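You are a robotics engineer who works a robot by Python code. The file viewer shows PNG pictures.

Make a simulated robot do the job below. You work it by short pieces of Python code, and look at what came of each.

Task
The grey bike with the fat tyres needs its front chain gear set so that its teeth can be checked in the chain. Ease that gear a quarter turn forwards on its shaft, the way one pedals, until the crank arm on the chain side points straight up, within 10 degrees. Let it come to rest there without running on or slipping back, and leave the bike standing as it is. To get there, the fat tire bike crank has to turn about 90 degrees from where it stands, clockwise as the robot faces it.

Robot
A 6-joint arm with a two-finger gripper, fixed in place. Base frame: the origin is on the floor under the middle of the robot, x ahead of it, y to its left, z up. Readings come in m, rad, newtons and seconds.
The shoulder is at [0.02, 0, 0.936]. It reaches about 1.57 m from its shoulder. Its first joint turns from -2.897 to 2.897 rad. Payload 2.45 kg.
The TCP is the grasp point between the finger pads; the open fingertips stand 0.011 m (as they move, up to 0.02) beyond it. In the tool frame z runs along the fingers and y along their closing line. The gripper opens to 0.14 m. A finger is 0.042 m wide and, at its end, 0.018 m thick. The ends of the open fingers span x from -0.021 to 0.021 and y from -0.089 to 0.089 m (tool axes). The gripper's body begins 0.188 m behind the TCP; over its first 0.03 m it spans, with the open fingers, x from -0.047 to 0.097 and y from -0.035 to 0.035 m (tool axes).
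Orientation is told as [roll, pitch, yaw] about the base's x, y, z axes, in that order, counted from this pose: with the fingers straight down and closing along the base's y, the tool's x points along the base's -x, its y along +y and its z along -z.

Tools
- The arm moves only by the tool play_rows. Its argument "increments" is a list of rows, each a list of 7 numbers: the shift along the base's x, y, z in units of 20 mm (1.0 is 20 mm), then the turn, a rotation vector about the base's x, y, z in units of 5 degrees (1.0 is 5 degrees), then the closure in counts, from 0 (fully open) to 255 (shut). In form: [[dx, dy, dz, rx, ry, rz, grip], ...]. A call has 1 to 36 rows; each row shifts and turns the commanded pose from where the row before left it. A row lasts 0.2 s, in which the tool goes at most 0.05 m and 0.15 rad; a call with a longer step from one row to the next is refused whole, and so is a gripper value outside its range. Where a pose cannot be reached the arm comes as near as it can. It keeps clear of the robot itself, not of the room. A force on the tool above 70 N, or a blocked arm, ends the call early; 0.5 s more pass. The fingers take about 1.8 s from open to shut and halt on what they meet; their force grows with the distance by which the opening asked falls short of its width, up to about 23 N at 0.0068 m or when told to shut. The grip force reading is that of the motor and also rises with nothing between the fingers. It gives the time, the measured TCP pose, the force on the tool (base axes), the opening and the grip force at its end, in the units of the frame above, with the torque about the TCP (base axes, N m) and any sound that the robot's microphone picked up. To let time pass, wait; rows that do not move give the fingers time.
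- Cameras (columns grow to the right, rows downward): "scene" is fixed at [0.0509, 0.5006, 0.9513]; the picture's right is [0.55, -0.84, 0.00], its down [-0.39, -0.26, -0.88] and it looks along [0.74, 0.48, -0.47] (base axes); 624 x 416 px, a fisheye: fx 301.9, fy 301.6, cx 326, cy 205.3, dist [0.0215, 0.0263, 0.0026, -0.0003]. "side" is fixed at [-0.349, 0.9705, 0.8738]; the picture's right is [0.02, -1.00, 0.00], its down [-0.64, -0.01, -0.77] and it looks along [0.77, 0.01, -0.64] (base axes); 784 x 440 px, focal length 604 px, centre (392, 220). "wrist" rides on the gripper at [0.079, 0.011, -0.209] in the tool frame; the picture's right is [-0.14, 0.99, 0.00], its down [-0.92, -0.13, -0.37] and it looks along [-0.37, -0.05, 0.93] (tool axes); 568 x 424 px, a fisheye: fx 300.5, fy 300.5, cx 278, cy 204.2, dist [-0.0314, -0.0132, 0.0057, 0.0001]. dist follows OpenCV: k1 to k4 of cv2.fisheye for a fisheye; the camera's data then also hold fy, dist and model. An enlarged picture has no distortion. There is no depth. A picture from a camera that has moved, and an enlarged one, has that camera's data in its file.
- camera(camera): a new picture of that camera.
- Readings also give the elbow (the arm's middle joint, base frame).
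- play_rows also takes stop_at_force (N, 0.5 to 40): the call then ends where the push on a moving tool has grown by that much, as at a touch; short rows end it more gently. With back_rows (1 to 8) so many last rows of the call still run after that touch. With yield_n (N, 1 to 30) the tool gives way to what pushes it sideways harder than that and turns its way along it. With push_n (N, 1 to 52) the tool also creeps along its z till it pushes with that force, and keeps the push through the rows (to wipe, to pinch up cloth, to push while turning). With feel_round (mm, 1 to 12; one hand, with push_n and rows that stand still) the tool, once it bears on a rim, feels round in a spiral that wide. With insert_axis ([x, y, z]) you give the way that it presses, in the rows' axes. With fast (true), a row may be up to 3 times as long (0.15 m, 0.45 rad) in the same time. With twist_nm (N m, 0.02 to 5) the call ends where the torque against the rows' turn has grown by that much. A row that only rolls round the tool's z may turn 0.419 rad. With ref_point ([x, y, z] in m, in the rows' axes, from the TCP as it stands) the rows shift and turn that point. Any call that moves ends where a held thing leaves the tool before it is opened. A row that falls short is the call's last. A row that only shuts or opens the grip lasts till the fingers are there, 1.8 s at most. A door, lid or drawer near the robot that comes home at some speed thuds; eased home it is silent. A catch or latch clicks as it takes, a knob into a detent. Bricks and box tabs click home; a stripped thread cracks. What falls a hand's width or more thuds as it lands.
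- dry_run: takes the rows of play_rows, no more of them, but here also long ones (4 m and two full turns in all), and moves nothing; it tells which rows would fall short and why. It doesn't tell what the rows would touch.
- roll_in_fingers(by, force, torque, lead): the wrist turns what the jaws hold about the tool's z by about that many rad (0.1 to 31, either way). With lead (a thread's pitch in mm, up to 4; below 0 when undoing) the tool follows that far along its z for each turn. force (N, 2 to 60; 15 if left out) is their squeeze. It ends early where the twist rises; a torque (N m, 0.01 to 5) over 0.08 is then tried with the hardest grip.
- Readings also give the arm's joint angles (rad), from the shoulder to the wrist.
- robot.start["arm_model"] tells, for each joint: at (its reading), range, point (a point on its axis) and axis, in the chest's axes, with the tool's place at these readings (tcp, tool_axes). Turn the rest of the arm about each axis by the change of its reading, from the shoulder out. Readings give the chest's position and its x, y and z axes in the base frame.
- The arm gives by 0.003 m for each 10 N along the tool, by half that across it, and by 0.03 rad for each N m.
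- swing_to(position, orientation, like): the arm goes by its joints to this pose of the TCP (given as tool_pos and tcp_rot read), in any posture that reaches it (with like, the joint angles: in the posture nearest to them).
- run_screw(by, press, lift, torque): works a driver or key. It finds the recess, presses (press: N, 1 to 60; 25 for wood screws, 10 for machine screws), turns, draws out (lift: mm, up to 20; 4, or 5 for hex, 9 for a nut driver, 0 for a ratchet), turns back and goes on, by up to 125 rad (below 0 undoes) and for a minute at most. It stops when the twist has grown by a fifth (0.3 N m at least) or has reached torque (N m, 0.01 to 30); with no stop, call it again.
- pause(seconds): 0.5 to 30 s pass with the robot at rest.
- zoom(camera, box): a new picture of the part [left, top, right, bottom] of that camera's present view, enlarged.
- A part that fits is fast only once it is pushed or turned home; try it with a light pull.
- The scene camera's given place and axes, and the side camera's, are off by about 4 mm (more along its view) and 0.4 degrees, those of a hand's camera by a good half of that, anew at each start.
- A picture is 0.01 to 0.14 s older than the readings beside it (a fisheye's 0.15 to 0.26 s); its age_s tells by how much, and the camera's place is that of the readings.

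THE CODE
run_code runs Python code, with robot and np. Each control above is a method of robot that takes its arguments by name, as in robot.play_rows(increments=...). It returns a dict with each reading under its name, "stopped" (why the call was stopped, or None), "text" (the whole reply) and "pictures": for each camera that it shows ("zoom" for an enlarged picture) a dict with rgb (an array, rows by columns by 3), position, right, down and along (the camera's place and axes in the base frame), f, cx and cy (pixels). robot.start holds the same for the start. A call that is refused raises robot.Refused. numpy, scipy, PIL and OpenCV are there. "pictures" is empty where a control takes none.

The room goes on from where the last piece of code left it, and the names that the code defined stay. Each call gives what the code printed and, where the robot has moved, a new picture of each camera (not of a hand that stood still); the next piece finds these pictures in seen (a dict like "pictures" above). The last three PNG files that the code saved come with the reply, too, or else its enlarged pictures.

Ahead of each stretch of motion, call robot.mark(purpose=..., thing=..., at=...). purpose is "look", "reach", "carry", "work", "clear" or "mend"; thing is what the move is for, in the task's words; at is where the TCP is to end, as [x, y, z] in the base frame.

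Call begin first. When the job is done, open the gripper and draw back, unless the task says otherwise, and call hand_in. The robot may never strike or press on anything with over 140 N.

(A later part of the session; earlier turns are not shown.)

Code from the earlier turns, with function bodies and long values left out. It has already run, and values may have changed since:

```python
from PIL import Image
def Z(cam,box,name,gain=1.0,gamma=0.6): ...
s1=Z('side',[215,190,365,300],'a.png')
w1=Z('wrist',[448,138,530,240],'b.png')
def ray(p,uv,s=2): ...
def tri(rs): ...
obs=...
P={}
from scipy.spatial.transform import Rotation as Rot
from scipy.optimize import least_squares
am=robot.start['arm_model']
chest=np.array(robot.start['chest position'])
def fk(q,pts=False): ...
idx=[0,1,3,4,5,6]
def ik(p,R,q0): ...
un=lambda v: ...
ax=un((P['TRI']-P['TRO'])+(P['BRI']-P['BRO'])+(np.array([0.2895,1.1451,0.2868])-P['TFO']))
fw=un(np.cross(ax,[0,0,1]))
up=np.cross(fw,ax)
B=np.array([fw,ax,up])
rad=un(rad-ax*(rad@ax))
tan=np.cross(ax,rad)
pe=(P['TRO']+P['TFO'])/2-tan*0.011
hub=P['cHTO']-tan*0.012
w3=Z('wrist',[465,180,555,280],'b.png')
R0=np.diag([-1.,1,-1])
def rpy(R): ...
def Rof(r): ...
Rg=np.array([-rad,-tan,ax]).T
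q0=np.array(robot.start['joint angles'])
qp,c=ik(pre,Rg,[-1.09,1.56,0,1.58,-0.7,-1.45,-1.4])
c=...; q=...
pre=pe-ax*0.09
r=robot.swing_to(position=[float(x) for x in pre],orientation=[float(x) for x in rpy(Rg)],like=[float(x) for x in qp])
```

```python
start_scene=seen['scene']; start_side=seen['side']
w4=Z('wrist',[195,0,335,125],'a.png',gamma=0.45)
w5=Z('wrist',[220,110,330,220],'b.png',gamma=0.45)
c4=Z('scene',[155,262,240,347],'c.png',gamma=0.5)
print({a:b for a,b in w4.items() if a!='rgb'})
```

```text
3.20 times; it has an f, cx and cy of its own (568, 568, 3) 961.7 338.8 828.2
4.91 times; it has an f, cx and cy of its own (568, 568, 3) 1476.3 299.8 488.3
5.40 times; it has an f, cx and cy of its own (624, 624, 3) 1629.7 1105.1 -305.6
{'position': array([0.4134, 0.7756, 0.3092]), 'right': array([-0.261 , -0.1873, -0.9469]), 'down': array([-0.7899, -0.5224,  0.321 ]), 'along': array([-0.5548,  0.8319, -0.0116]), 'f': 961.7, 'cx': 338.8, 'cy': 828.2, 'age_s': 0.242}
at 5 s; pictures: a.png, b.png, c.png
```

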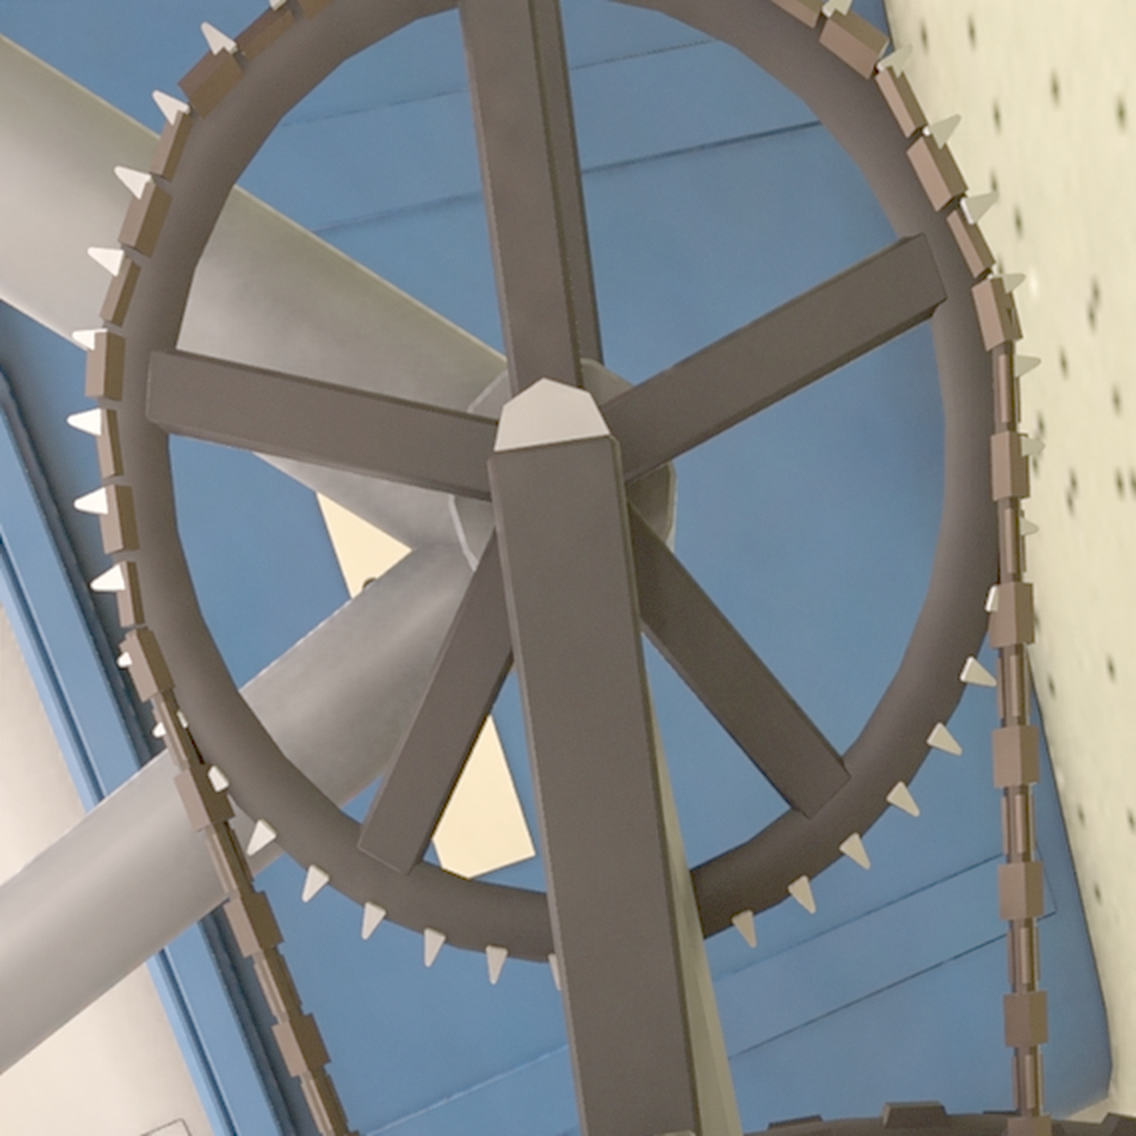

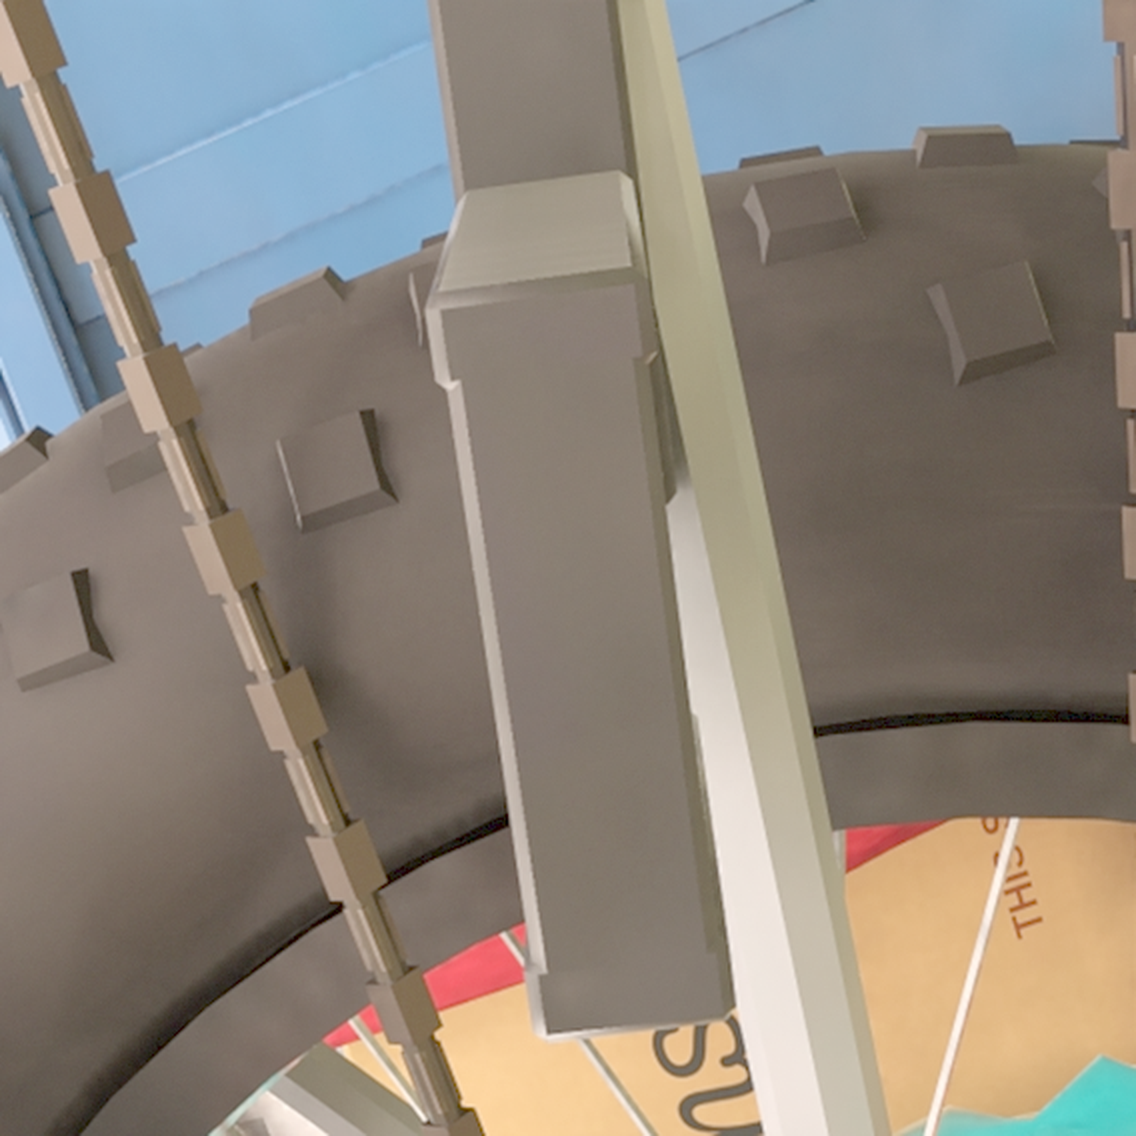

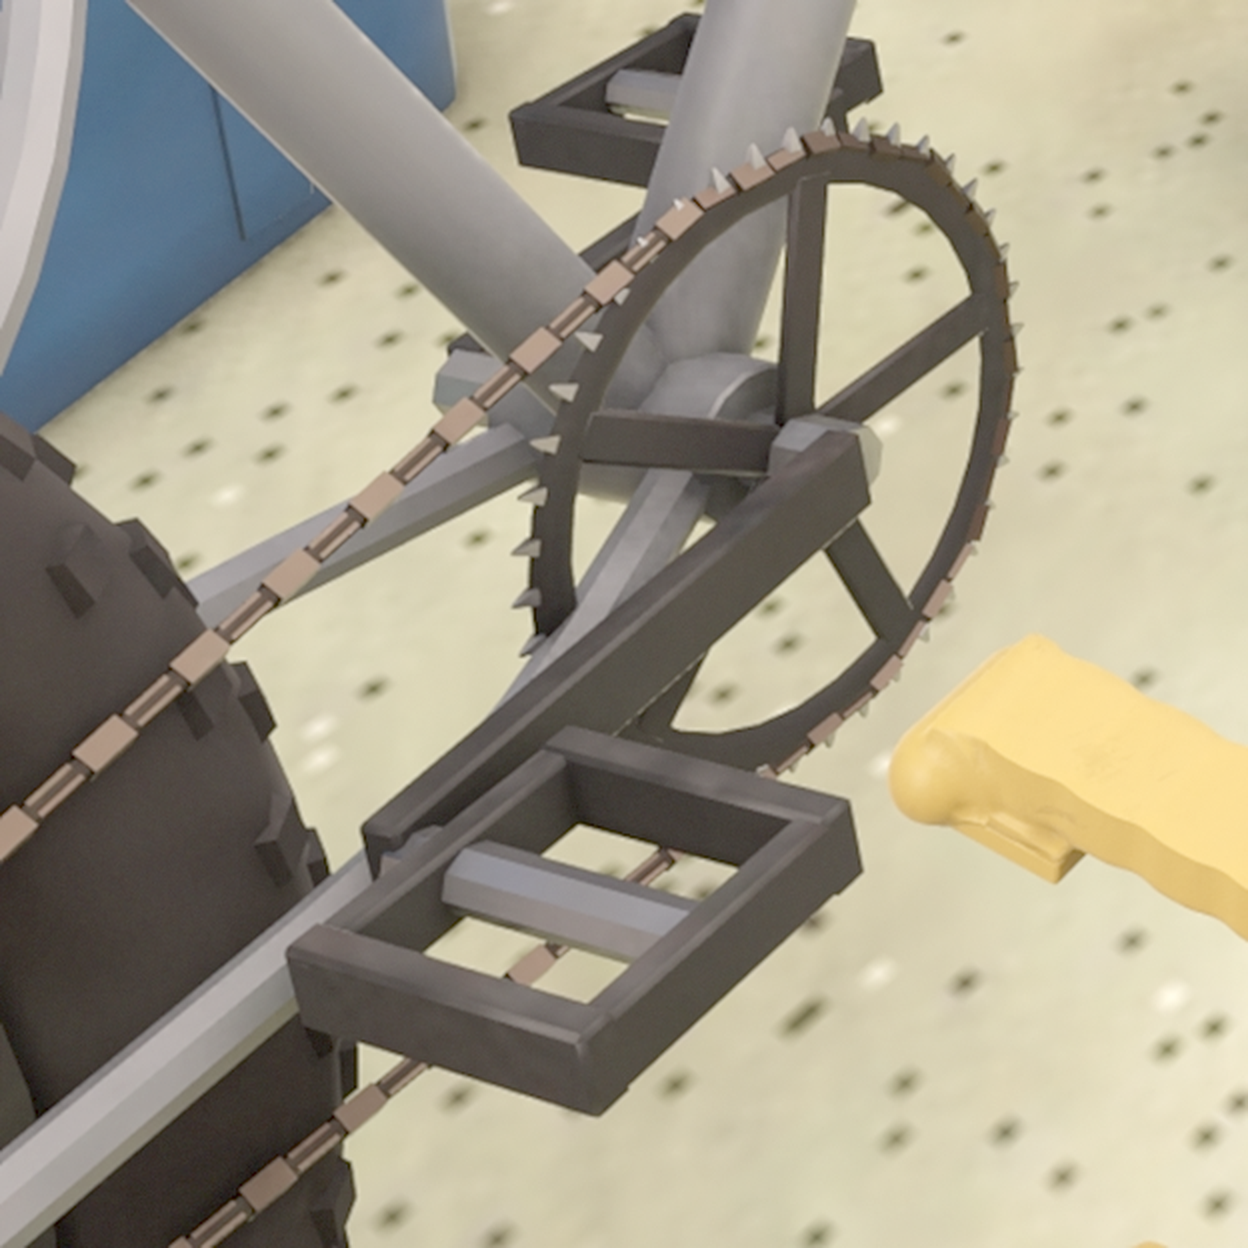

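```python
def proj(p,X,e,s=2):
    C=np.array([p['right'],p['down'],p['along']])
    x=Rot.from_rotvec(e[3:]).apply((np.atleast_2d(X)-p['position'])@C.T-e[:3])
    return np.c_[x[:,0]/x[:,2]*p['f']+p['cx'],x[:,1]/x[:,2]*p['f']+p['cy']]*s
names='L do di w h hc Rt dr dm pa'.split()
def model(x):
    O=x[:3]; R=Rot.from_rotvec(x[3:6]).as_matrix()@np.array([rad,tan,ax]).T
    L,do,di,w,h,hc,Rt,dr,dm,pa=x[6:16]
    M={}
    for a,t in(('T',h),('B',-h)):
        for b,rr in(('R',w),('F',-w)):
            for c,d in(('O',do),('I',di)):
                M[a+b+c]=[L+rr*np.cos(pa)-t*np.sin(pa),t*np.cos(pa)+rr*np.sin(pa),-d]; M['o'+a+b+c]=[-L+rr,t,2*dm+d]
    M['cHTO']=[0,hc,0]; M['cHBO']=[0,-hc,0]
    return O,R,{k:O+R@np.array(v) for k,v in M.items()}
OB=[]
for k,o in obs.items():
    if k[0]!='c' or k=='cHTO':
        for p,ci,uv in zip((s1,w1),(0,1),o): OB.append((p,ci,k,uv))
OB+=[(w1,1,'BFO',(64,724)),(w1,1,'cHBO',(502,958)),(w4,1,'cHTO',(489,455)),(w4,1,'cHBO',(617,435)),(c4,2,'cHTO',(857,432)),(c4,2,'cHBO',(872,503))]
OB+=[(w5,1,k,uv) for k,uv in dict(TFO=(426,298),BFO=(645,272),TRO=(535,1040),BRO=(737,1016),TFI=(463,192),BFI=(630,170)).items()]
OB+=[(c4,2,k,uv) for k,uv in dict(TRI=(287,952),TRO=(582,1043),TFO=(848,800),TFI=(570,726),BRO=(598,1116),BFO=(864,872),BRI=(302,1024),oTRO=(510,113),oBRO=(518,165),oTFO=(685,13),oTFI=(873,40),oBFI=(883,92)).items()]
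OB+=[(w3,1,'oTRO',(982,578)),(w3,1,'oTFO',(930,694))]
TE=[(w4,1,[(203,23),(153,92),(115,169),(88,250),(73,336),(67,421),(74,504),(90,585),(247,852),(303,900),(363,938),(427,966),(495,983),(752,946),(813,912),(869,868),(918,815),(961,753),(995,684),(1043,445),(1040,361),(1024,277),(997,194),(960,116),(911,47)]),
(w3,1,[(421,264),(477,289),(531,324),(585,366),(635,413),(679,465),(715,518),(758,717),(741,754),(715,785),(681,808),(641,821),(597,827),(550,825),(503,816),(455,801),(90,358)]),
(c4,2,[(575,335),(548,388),(530,443),(517,497),(511,552),(511,604),(519,654),(714,168),(753,143),(791,127),(829,118),(864,117),(896,121),(927,134),(954,154),(977,180),(996,211),(1011,246),(1019,285),(1023,327)])]
def res(x):
    O,R,M=model(x); E=x[16:].reshape(3,6); out=[]
    for p,ci,k,uv in OB: out+=list((proj(p,M[k],E[ci])[0]-uv)/3)
    for p,ci,uvs in TE:
        C=np.array([p['right'],p['down'],p['along']]); e=E[ci]
        o=p['position']+C.T@e[:3]
        for uv in uvs:
            d=C.T@Rot.from_rotvec(e[3:]).inv().apply([(uv[0]/2-p['cx'])/p['f'],(uv[1]/2-p['cy'])/p['f'],1])
            cc=O+R[:,2]*x[13]; X=o+d*((cc-o)@R[:,2])/(d@R[:,2])
            out.append((np.linalg.norm(X-cc)-x[12])/0.0007)
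    for i,s in enumerate((1,.55,1)):
        out+=list(E[i]/(s*np.array([.003,.003,.005,.005,.005,.005])))
    return np.array(out)
x0=np.r_[hub,0,0,0,.16,.11,.02,.04,.011,.012,.1,.02,.08,0,np.zeros(18)]
sol=least_squares(res,x0,x_scale=0.001,loss='soft_l1'); X=sol.x
sd=np.sqrt(np.diag(np.linalg.inv(sol.jac.T@sol.jac)))
print('rms',np.sqrt(np.mean(sol.fun**2)),np.abs(sol.fun).max()); print(dict(zip(names,X[6:16].round(4)))); print(X[16:].reshape(3,6)); print(sd[:16])
O,Rc,M=model(X); E=X[16:].reshape(3,6); RAD,TAN,AX=Rc.T
FW=un(np.cross(AX,[0,0,1])); UP=np.cross(FW,AX)
a0=np.degrees(np.arctan2(RAD@UP,-RAD@FW))
PE=O+RAD*X[6]-AX*X[7]
print('O',O,'AX',AX,'angle above level',a0,'pedal end',PE,pe)
```

```text
rms 1.5772607050237735 15.062459850515097
{'L': np.float64(0.1583), 'do': np.float64(0.1089), 'di': np.float64(0.0208), 'w': np.float64(0.0391), 'h': np.float64(0.0103), 'hc': np.float64(0.0114), 'Rt': np.float64(0.0933), 'dr': np.float64(0.0265), 'dm': np.float64(0.0776), 'pa': np.float64(0.0079)}
[[ 0.0005  0.0017  0.001  -0.0068 -0.0038 -0.0034]
 [-0.0037 -0.      0.0024 -0.0013 -0.0036 -0.0061]
 [-0.0008  0.0005  0.0015 -0.0016  0.001  -0.0046]]
[0.001  0.0025 0.0022 0.0022 0.004  0.003  0.0009 0.0008 0.0006 0.0002
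 0.0001 0.0003 0.0005 0.0004 0.0007 0.0039]
O [0.399  1.182  0.2578] AX [-0.2237  0.9667 -0.1245] angle above level 10.192799139148237 pedal end [0.2708 1.0449 0.2992] [0.2712 1.0489 0.2935]
at 5 s; pictures: none, as the robot has not moved
```

```python
for i,(p,ci,k,uv) in enumerate(OB):
    e=sol.fun[2*i:2*i+2]*3
    if np.abs(e).max()>6: print(ci,k,e)
print(sol.fun[2*len(OB):-18].round(1))
OB=[o for i,o in enumerate(OB) if np.abs(sol.fun[2*i:2*i+2]).max()<4]
sol=least_squares(res,X,x_scale=0.001,loss='soft_l1'); X=sol.x
O,Rc,M=model(X); E=X[16:].reshape(3,6); RAD,TAN,AX=Rc.T
FW=un(np.cross(AX,[0,0,1])); UP=np.cross(FW,AX)
a0=np.degrees(np.arctan2(RAD@UP,-RAD@FW)); PE=O+RAD*X[6]-AX*X[7]
print('rms',np.sqrt(np.mean(sol.fun**2)),X[6:16]); print('O',O,'AX',AX,'angle',a0,'pedal end',PE)
def rows_to(p0,Ra,poses,grips):
    rows=[]
    for (p,R),g in zip(poses,grips):
        rows.append([float(v) for v in np.r_[(p-p0)/0.02,np.degrees(Rot.from_matrix(R@Ra.T).as_rotvec())/5,g]]); p0,Ra=p,R
    return rows
RG=np.array([-RAD,-TAN,AX]).T; G=PE+AX*0.008
dR=Rot.from_matrix(RG@Rg.T).as_rotvec()
ss=(1-np.cos(np.linspace(0,np.pi,10)[1:]))/2
app=rows_to(pre,Rg,[(pre+(G-pre)*s,Rot.from_rotvec(dR*s).as_matrix()@Rg) for s in ss],np.linspace(0,140,10)[1:].round())
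print(robot.dry_run(increments=app)['text'])
```

```text
0 TRO [-0.4945 10.2379]
1 TFO [7.0084 1.8427]
1 BRO [-9.4205 -1.9052]
1 oTRO [ 28.2504 -45.1874]
[-0.2 -0.  -0.1 -0.1 -0.3  0.3  0.2  0.5 -0.1 -0.   0.1  0.1 -0.1 -0.5
 -0.2  0.1  0.   0.  -0.2 -0.6 -0.3 -0.4 -0.4 -0.2 -0.6  0.2  0.8 -0.
 -0.4 -0.4 -0.5 -0.3  0.4  0.1  0.1  0.2 -0.   0.1  0.  -0.4 -0.9  0.4
 -0.4  0.7  0.3  0.5  0.2  0.2 -0.2 -0.2  0.1  0.  -0.  -0.2  0.4  0.3
  0.1 -0.   0.2  0.9  0.4  0.2]
rms 0.715723928273967 [0.1585 0.109  0.0208 0.0392 0.0103 0.0114 0.0934 0.0265 0.078  0.008 ]
O [0.3993 1.1822 0.2575] AX [-0.2237  0.9668 -0.124 ] angle 10.244827749507552 pedal end [0.2709 1.0451 0.299 ]
every row is in reach
at 5 s; pictures: scene, wrist, side
```

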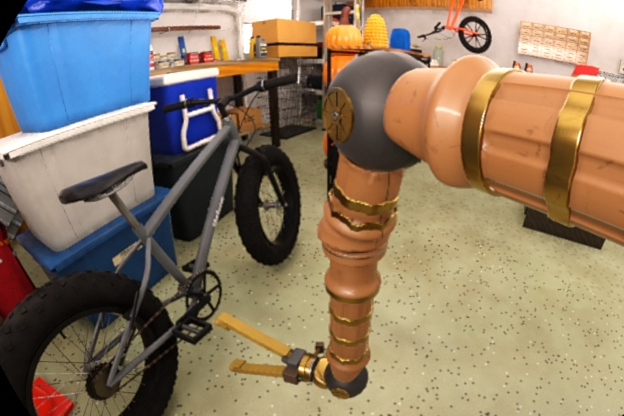

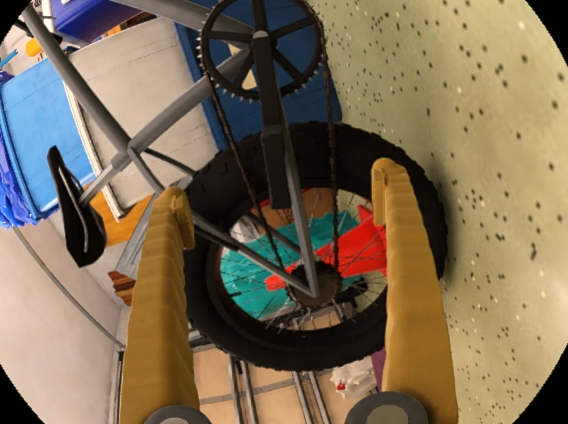

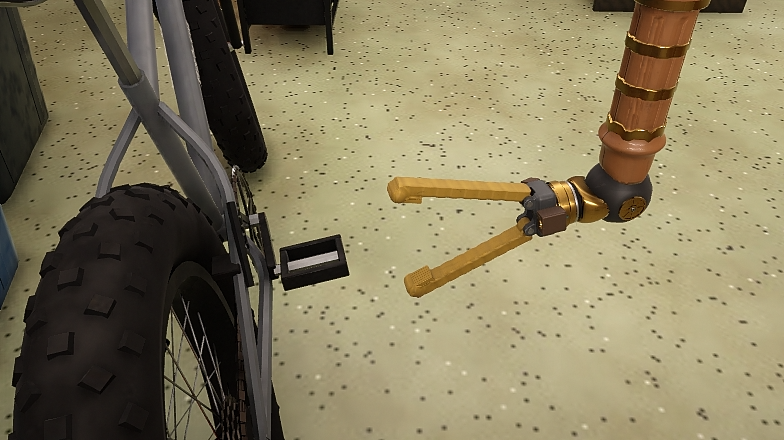

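```python
app=rows_to(pre,Rg,[(pre+(G-pre)*s,Rot.from_rotvec(dR*s).as_matrix()@Rg) for s in ss],np.linspace(0,165,10)[1:].round())
robot.mark(purpose='reach',thing='chain-side pedal of the fat tire bike crank',at=[float(x) for x in G])
r=robot.play_rows(increments=app); print(r['text'],G,rpy(RG))
w6=Z('wrist',[200,110,370,270],'a.png',gamma=0.5)
s6=Z('side',[250,190,430,320],'b.png',gamma=0.6)
print({k:proj(w6,M[k],E[1])[0] for k in('TFO','BFO','TRO','BRO')})
```

```text
time_s: 7.5
tool_pos: [0.2689, 1.0536, 0.299]
tcp_rot: [-1.444, -0.181, -2.934]
ft_force: [0.6, 0.8, 0.4]
ft_torque: [0.0, -0.03, -0.01]
finger_gap: 0.0499
grip_force: 0.0
joint angles: [-1.162, 1.583, 0.0, 1.442, -0.653, -1.351, -1.318]
elbow: [0.2968, 0.6443, 0.8789]
joints allow a turn about the tool's z of: [4.189, -1.571]
chest position: [-0.0011, 0.001, 0.9353]
chest axes: [[1.0, 0.0, -0.0001], [0.0, 1.0, -0.0002], [0.0001, 0.0002, 1.0]] [0.2691 1.0529 0.298 ] [-1.4445 -0.1774 -2.9366]
3.12 times; it has an f, cx and cy of its own (568, 568, 3) 936.7 258.9 333.8
3.38 times; it has an f, cx and cy of its own (440, 784, 3) 2045.8 568.0 101.5
{'TFO': array([407.8212, 354.0723]), 'BFO': array([602.2029, 327.0843]), 'TRO': array([510.1598, 988.0457]), 'BRO': array([679.9752, 966.9969])}
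at 7 s; pictures: scene, wrist, side, a.png, b.png
```

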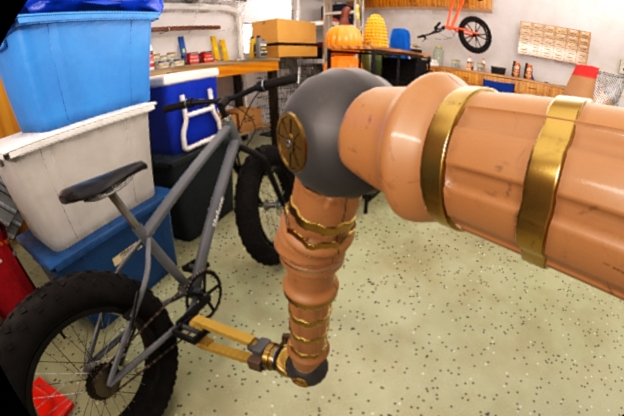

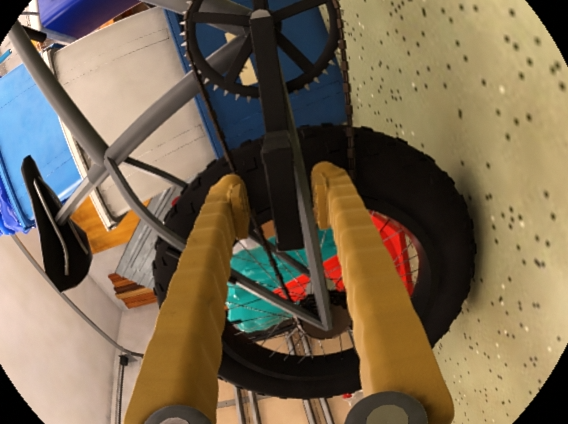

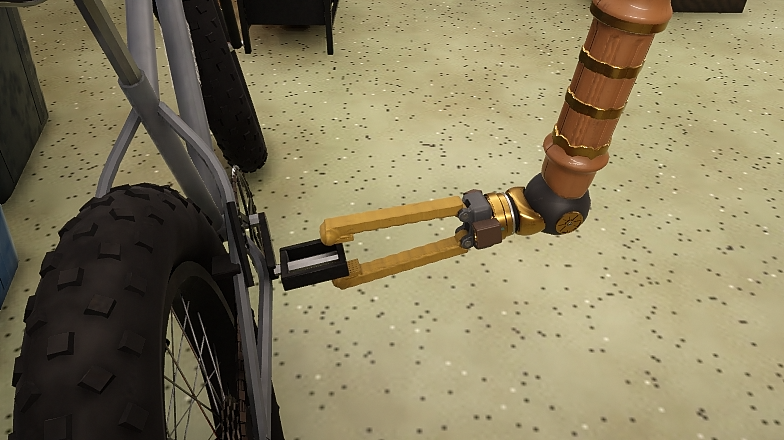

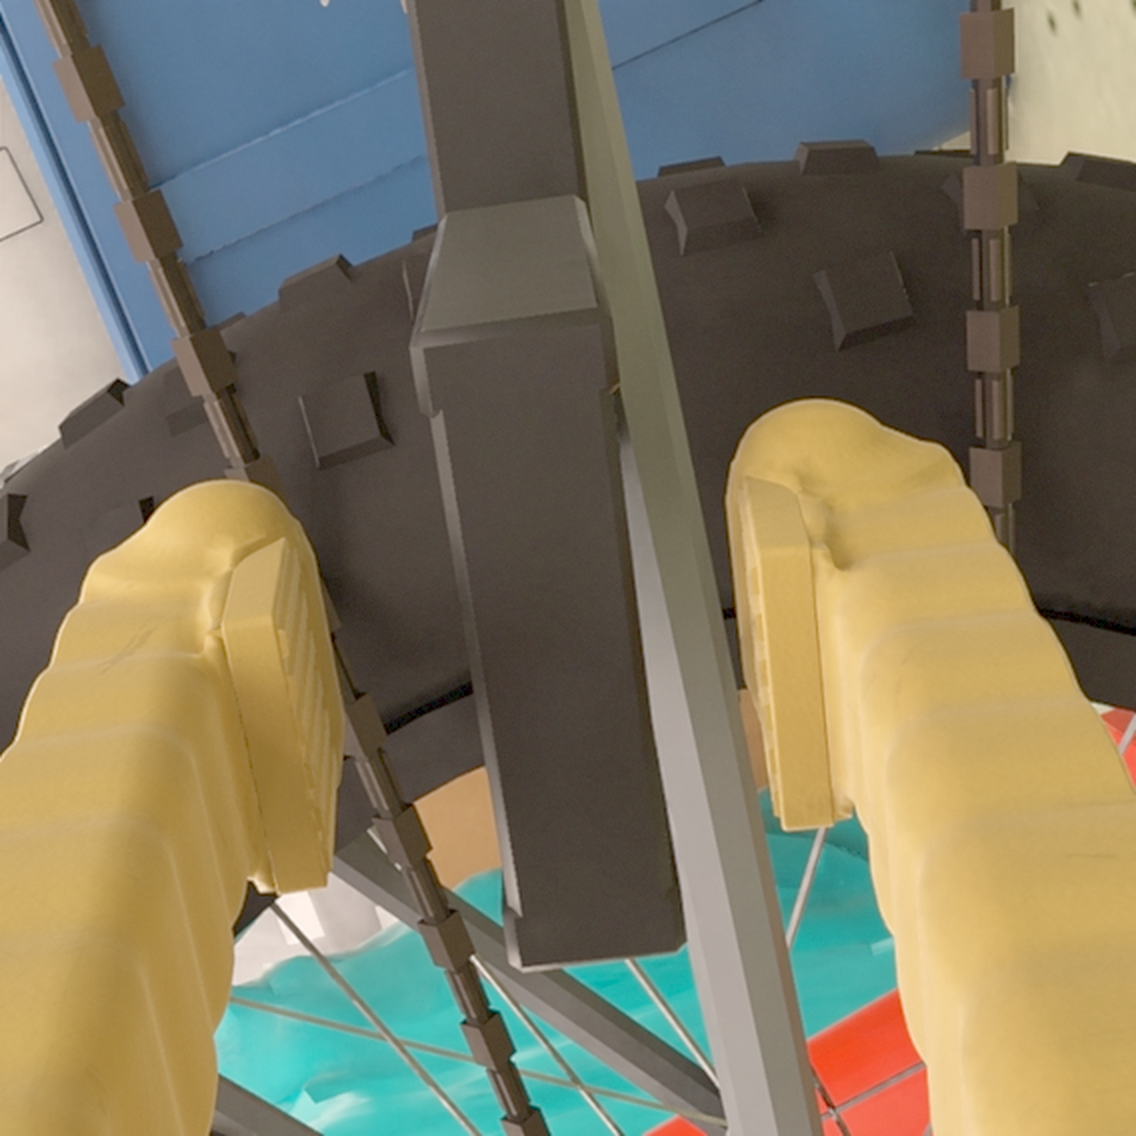

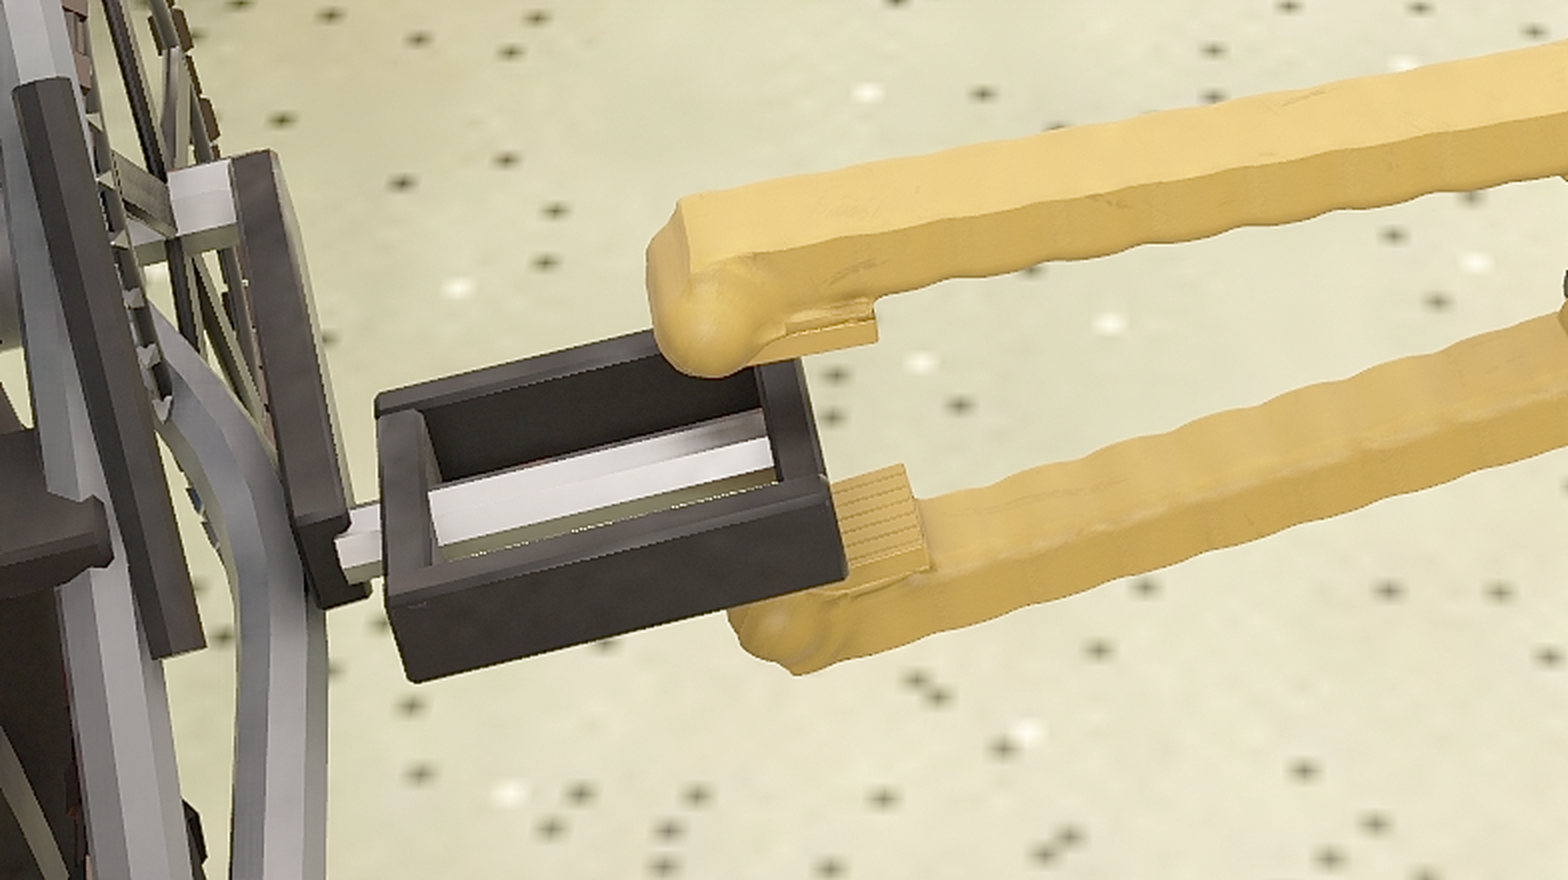

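```python
r=robot.play_rows(increments=[[0,0,0,0,0,0,255]]); print(r['text'])
def arc(a):
    Ra=Rot.from_rotvec(AX*np.radians(a)).as_matrix(); return O+Ra@(G-O),Ra@RG
AEND=84.
if r['stopped'] is None and 0.012<r['finger_gap']<0.026 and np.linalg.norm(r['ft_force'])<15:
    rows=rows_to(G,RG,[arc(a) for a in np.linspace(0,AEND,37)[1:]],[255]*36)
    d=robot.dry_run(increments=rows); print(d['text'])
    if 'every row' in d['text']:
        robot.mark(purpose='work',thing='fat tire bike crank with its front chain gear',at=[float(x) for x in arc(AEND)[0]])
        r=robot.play_rows(increments=rows,stop_at_force=22); print(r['text'],arc(AEND)[0])
```

```text
time_s: 8.6
tool_pos: [0.2694, 1.0531, 0.2986]
tcp_rot: [-1.444, -0.183, -2.934]
ft_force: [-0.4, 0.6, -0.3]
mean force: [-0.05, -0.27, 0.05]
ft_torque: [0.06, 0.1, 0.03]
finger_gap: 0.022
grip_force: 22.5
joint angles: [-1.162, 1.583, 0.0, 1.442, -0.653, -1.351, -1.314]
elbow: [0.2992, 0.6421, 0.8779]
joints allow a turn about the tool's z of: [4.189, -1.571]
chest position: [-0.0011, 0.001, 0.9353]
chest axes: [[1.0, 0.0, -0.0001], [0.0, 1.0, -0.0002], [0.0001, 0.0002, 1.0]]
every row is in reach
time_s: 18.6
tool_pos: [0.4299, 1.1077, 0.4275]
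tcp_rot: [0.538, -1.424, 1.255]
ft_force: [-2.5, 5.2, -1.5]
ft_torque: [0.1, 0.07, 0.13]
finger_gap: 0.022
grip_force: 23.1
joint angles: [-1.028, 1.456, 0.0, 1.342, -0.833, -1.204, 0.33]
elbow: [0.3826, 0.6, 0.9684]
joints allow a turn about the tool's z of: [2.618, -3.316]
chest position: [-0.0011, 0.001, 0.9353]
chest axes: [[1.0, 0.0, -0.0001], [0.0, 1.0, -0.0002], [0.0001, 0.0002, 1.0]] [0.4288 1.1063 0.4268]
at 19 s; pictures: scene, wrist, side
```

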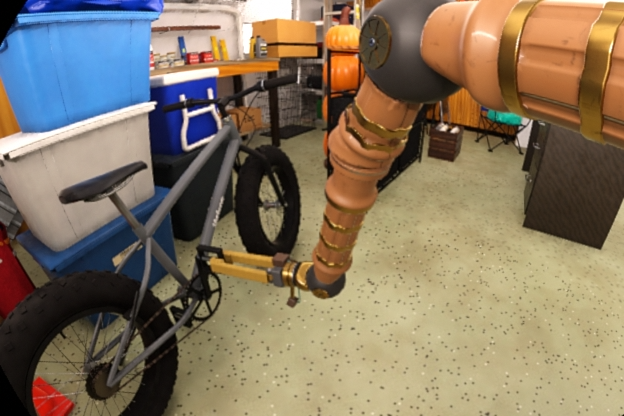

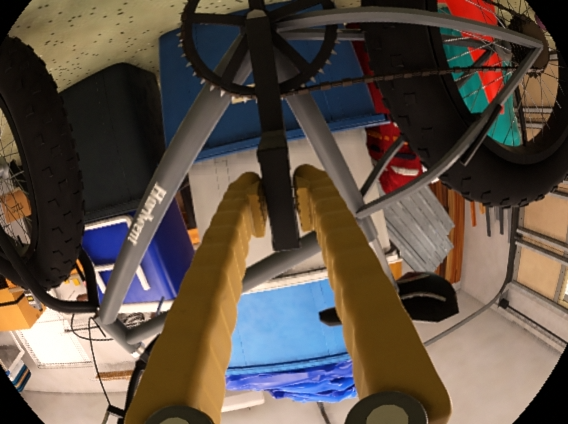

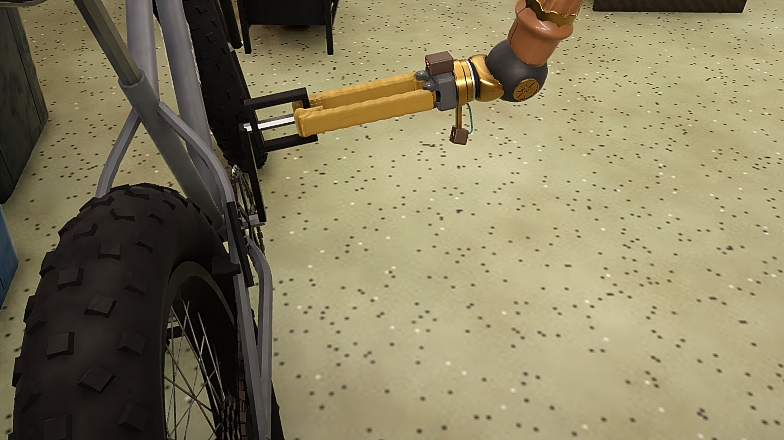

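```python
from PIL import ImageDraw
def overlay(cam,ci,box,name):
    p=Z(cam,box,name,gamma=0.5); I=Image.open(name); D=ImageDraw.Draw(I)
    for a,col in((80,'cyan'),(84,'lime'),(90,'red')):
        Ra=Rot.from_rotvec(AX*np.radians(a)).as_matrix()
        for k in('TRI','TRO','TFI','TFO','cHTO'):
            u,v=proj(p,O+Ra@(M[k]-O),E[ci])[0]; D.ellipse([u-3,v-3,u+3,v+3],fill=col)
    I.save(name); return p
c7=overlay('scene',2,[160,235,250,330],'a.png'); s7=overlay('side',0,[200,75,380,235],'b.png')
```

```text
5.36 times; it has an f, cx and cy of its own (624, 624, 3) 1618.4 1040.3 -161.1
2.75 times; it has an f, cx and cy of its own (440, 784, 3) 1662.2 672.5 398.8
at 19 s; pictures: a.png, b.png
```

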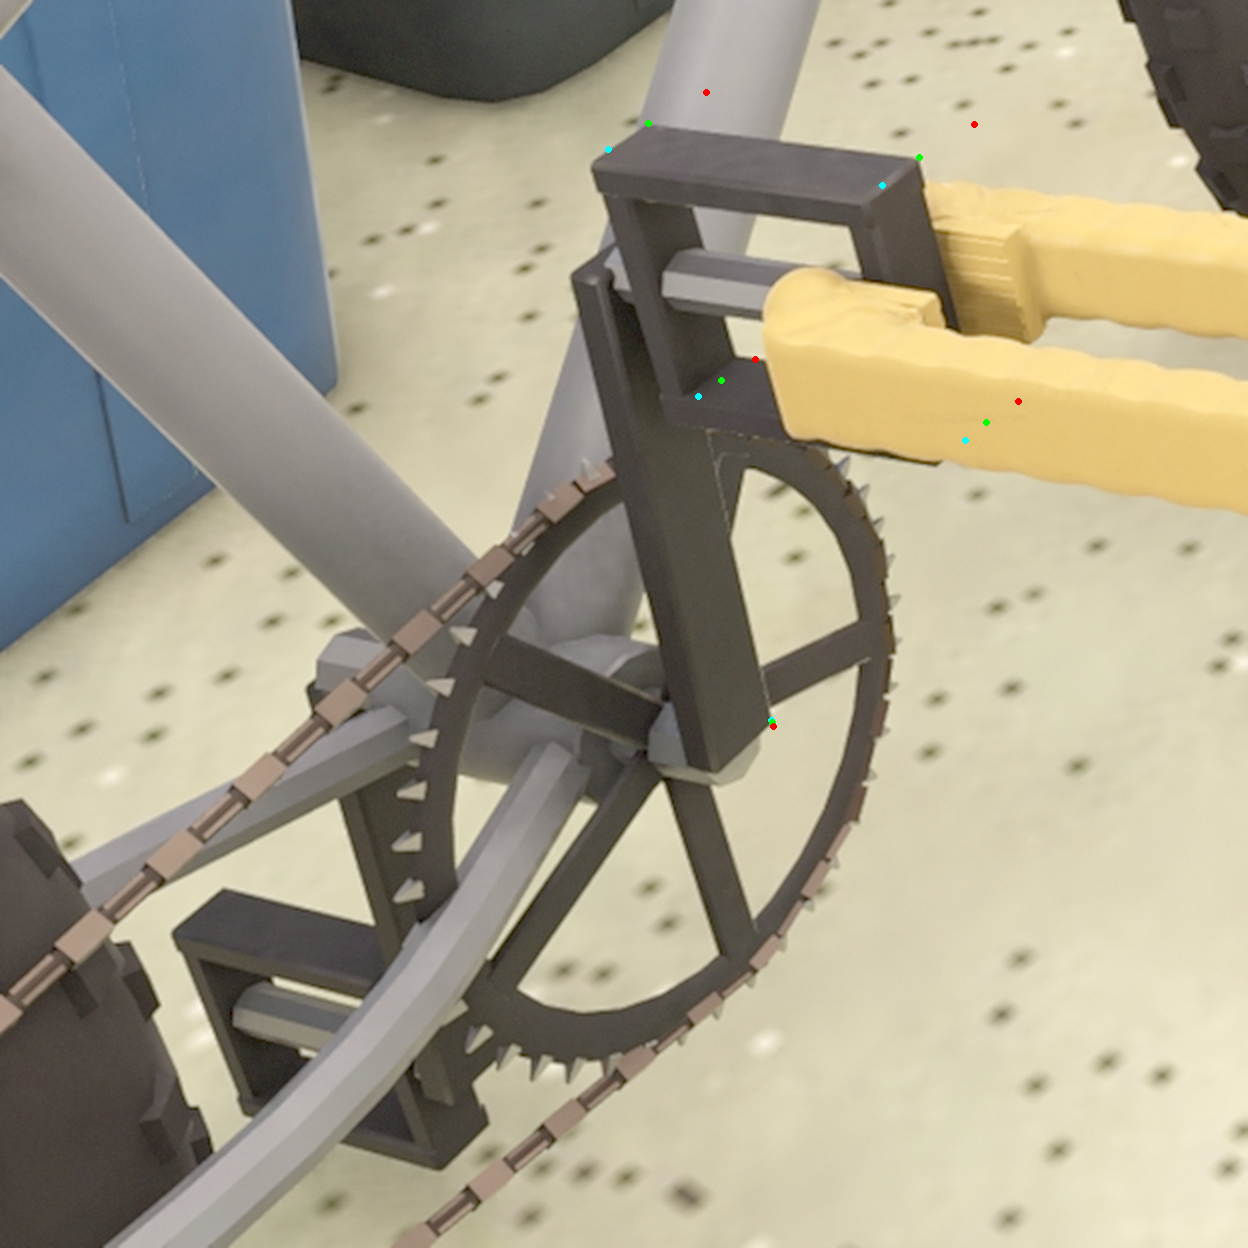

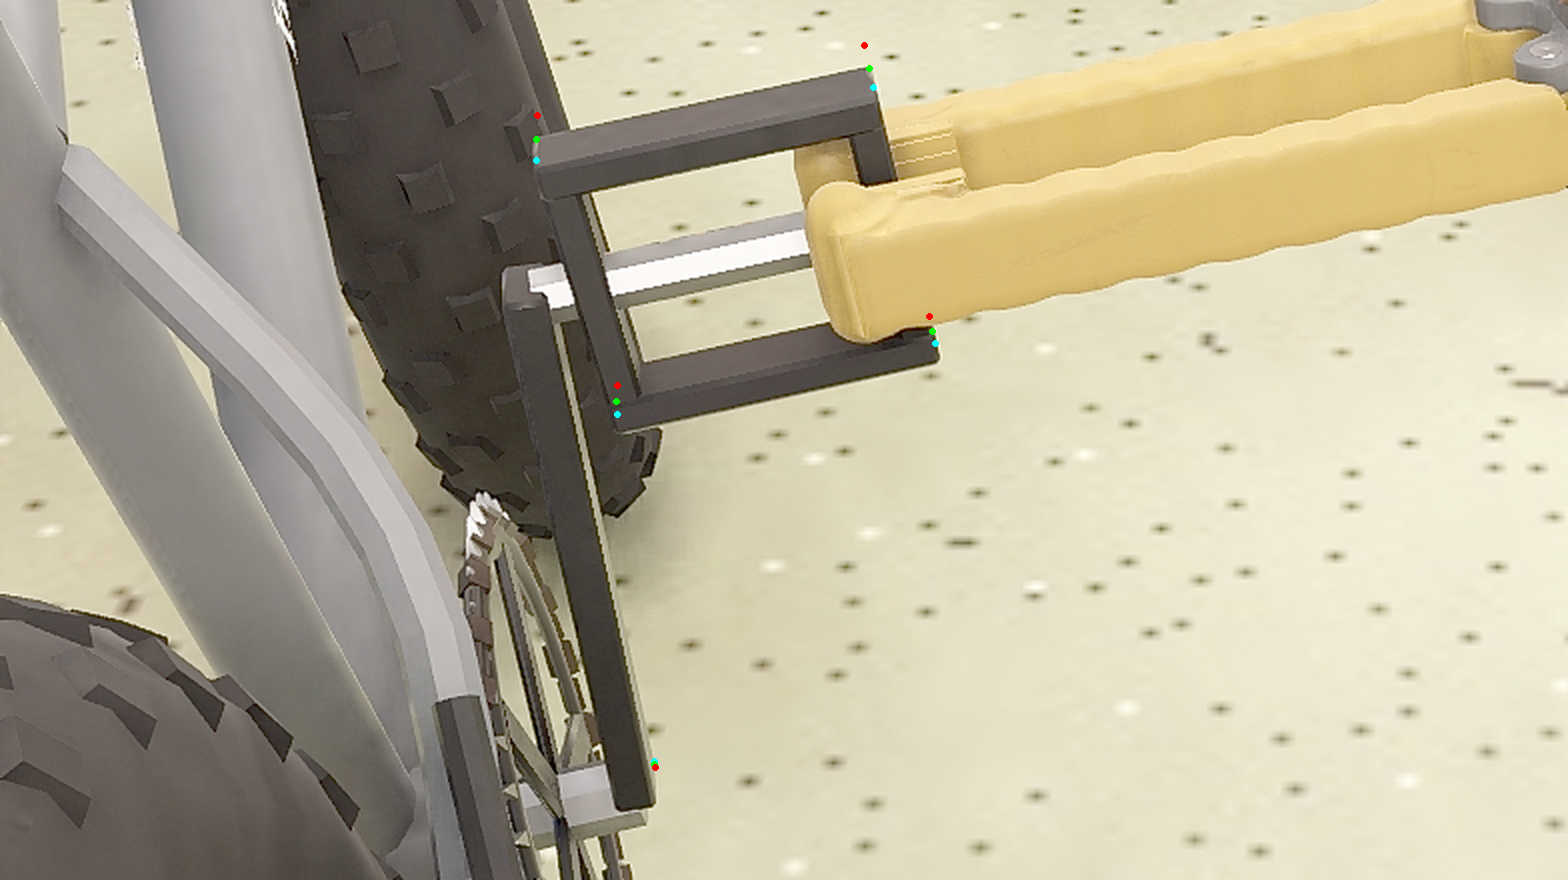

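```python
pE,RE=arc(AEND); out=pE-AX*0.14
robot.mark(purpose='clear',thing='fat tire bike crank',at=[float(x) for x in out])
r=robot.play_rows(increments=[[0,0,0,0,0,0,165]]); print(r['finger_gap'],r['ft_force'],r['stopped'])
if r['finger_gap']>0.04:
    ss=(1-np.cos(np.linspace(0,np.pi,10)[1:]))/2
    r=robot.play_rows(increments=rows_to(pE,RE,[(pE+(out-pE)*s,RE) for s in ss],np.clip(np.linspace(165,-45,10)[1:],0,255).round())); print(r['text'])
r=robot.pause(seconds=2); print(r['text'])
c8=overlay('scene',2,[160,235,250,330],'a.png'); s8=overlay('side',0,[200,75,380,235],'b.png')
```

```text
0.0492 [-0.4, 0.0, 0.2] None
time_s: 23.0
tool_pos: [0.4612, 0.9703, 0.4433]
tcp_rot: [0.531, -1.422, 1.264]
ft_force: [-0.4, -0.6, -0.8]
ft_torque: [0.0, 0.02, -0.02]
finger_gap: 0.1399
grip_force: 0.2
joint angles: [-0.911, 1.384, 0.0, 1.588, -0.911, -1.339, 0.209]
elbow: [0.4477, 0.5488, 1.0163]
joints allow a turn about the tool's z of: [2.793, -3.142]
chest position: [-0.0011, 0.001, 0.9353]
chest axes: [[1.0, 0.0, -0.0001], [0.0, 1.0, -0.0002], [0.0001, 0.0002, 1.0]]
time_s: 25.0
tool_pos: [0.4609, 0.9705, 0.4435]
tcp_rot: [0.533, -1.422, 1.262]
ft_force: [-0.3, 0.0, 0.2]
mean force: [-0.02, -0.03, 0.09]
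ft_torque: [-0.03, -0.01, 0.05]
finger_gap: 0.1399
grip_force: 0.0
joint angles: [-0.913, 1.384, 0.0, 1.588, -0.911, -1.339, 0.209]
elbow: [0.4477, 0.5488, 1.0163]
chest position: [-0.0011, 0.001, 0.9353]
chest axes: [[1.0, 0.0, -0.0001], [0.0, 1.0, -0.0002], [0.0001, 0.0002, 1.0]]
5.36 times; it has an f, cx and cy of its own (624, 624, 3) 1618.4 1040.3 -161.1
2.75 times; it has an f, cx and cy of its own (440, 784, 3) 1662.2 672.5 398.8
at 25 s; pictures: scene, wrist, side, a.png, b.png
```

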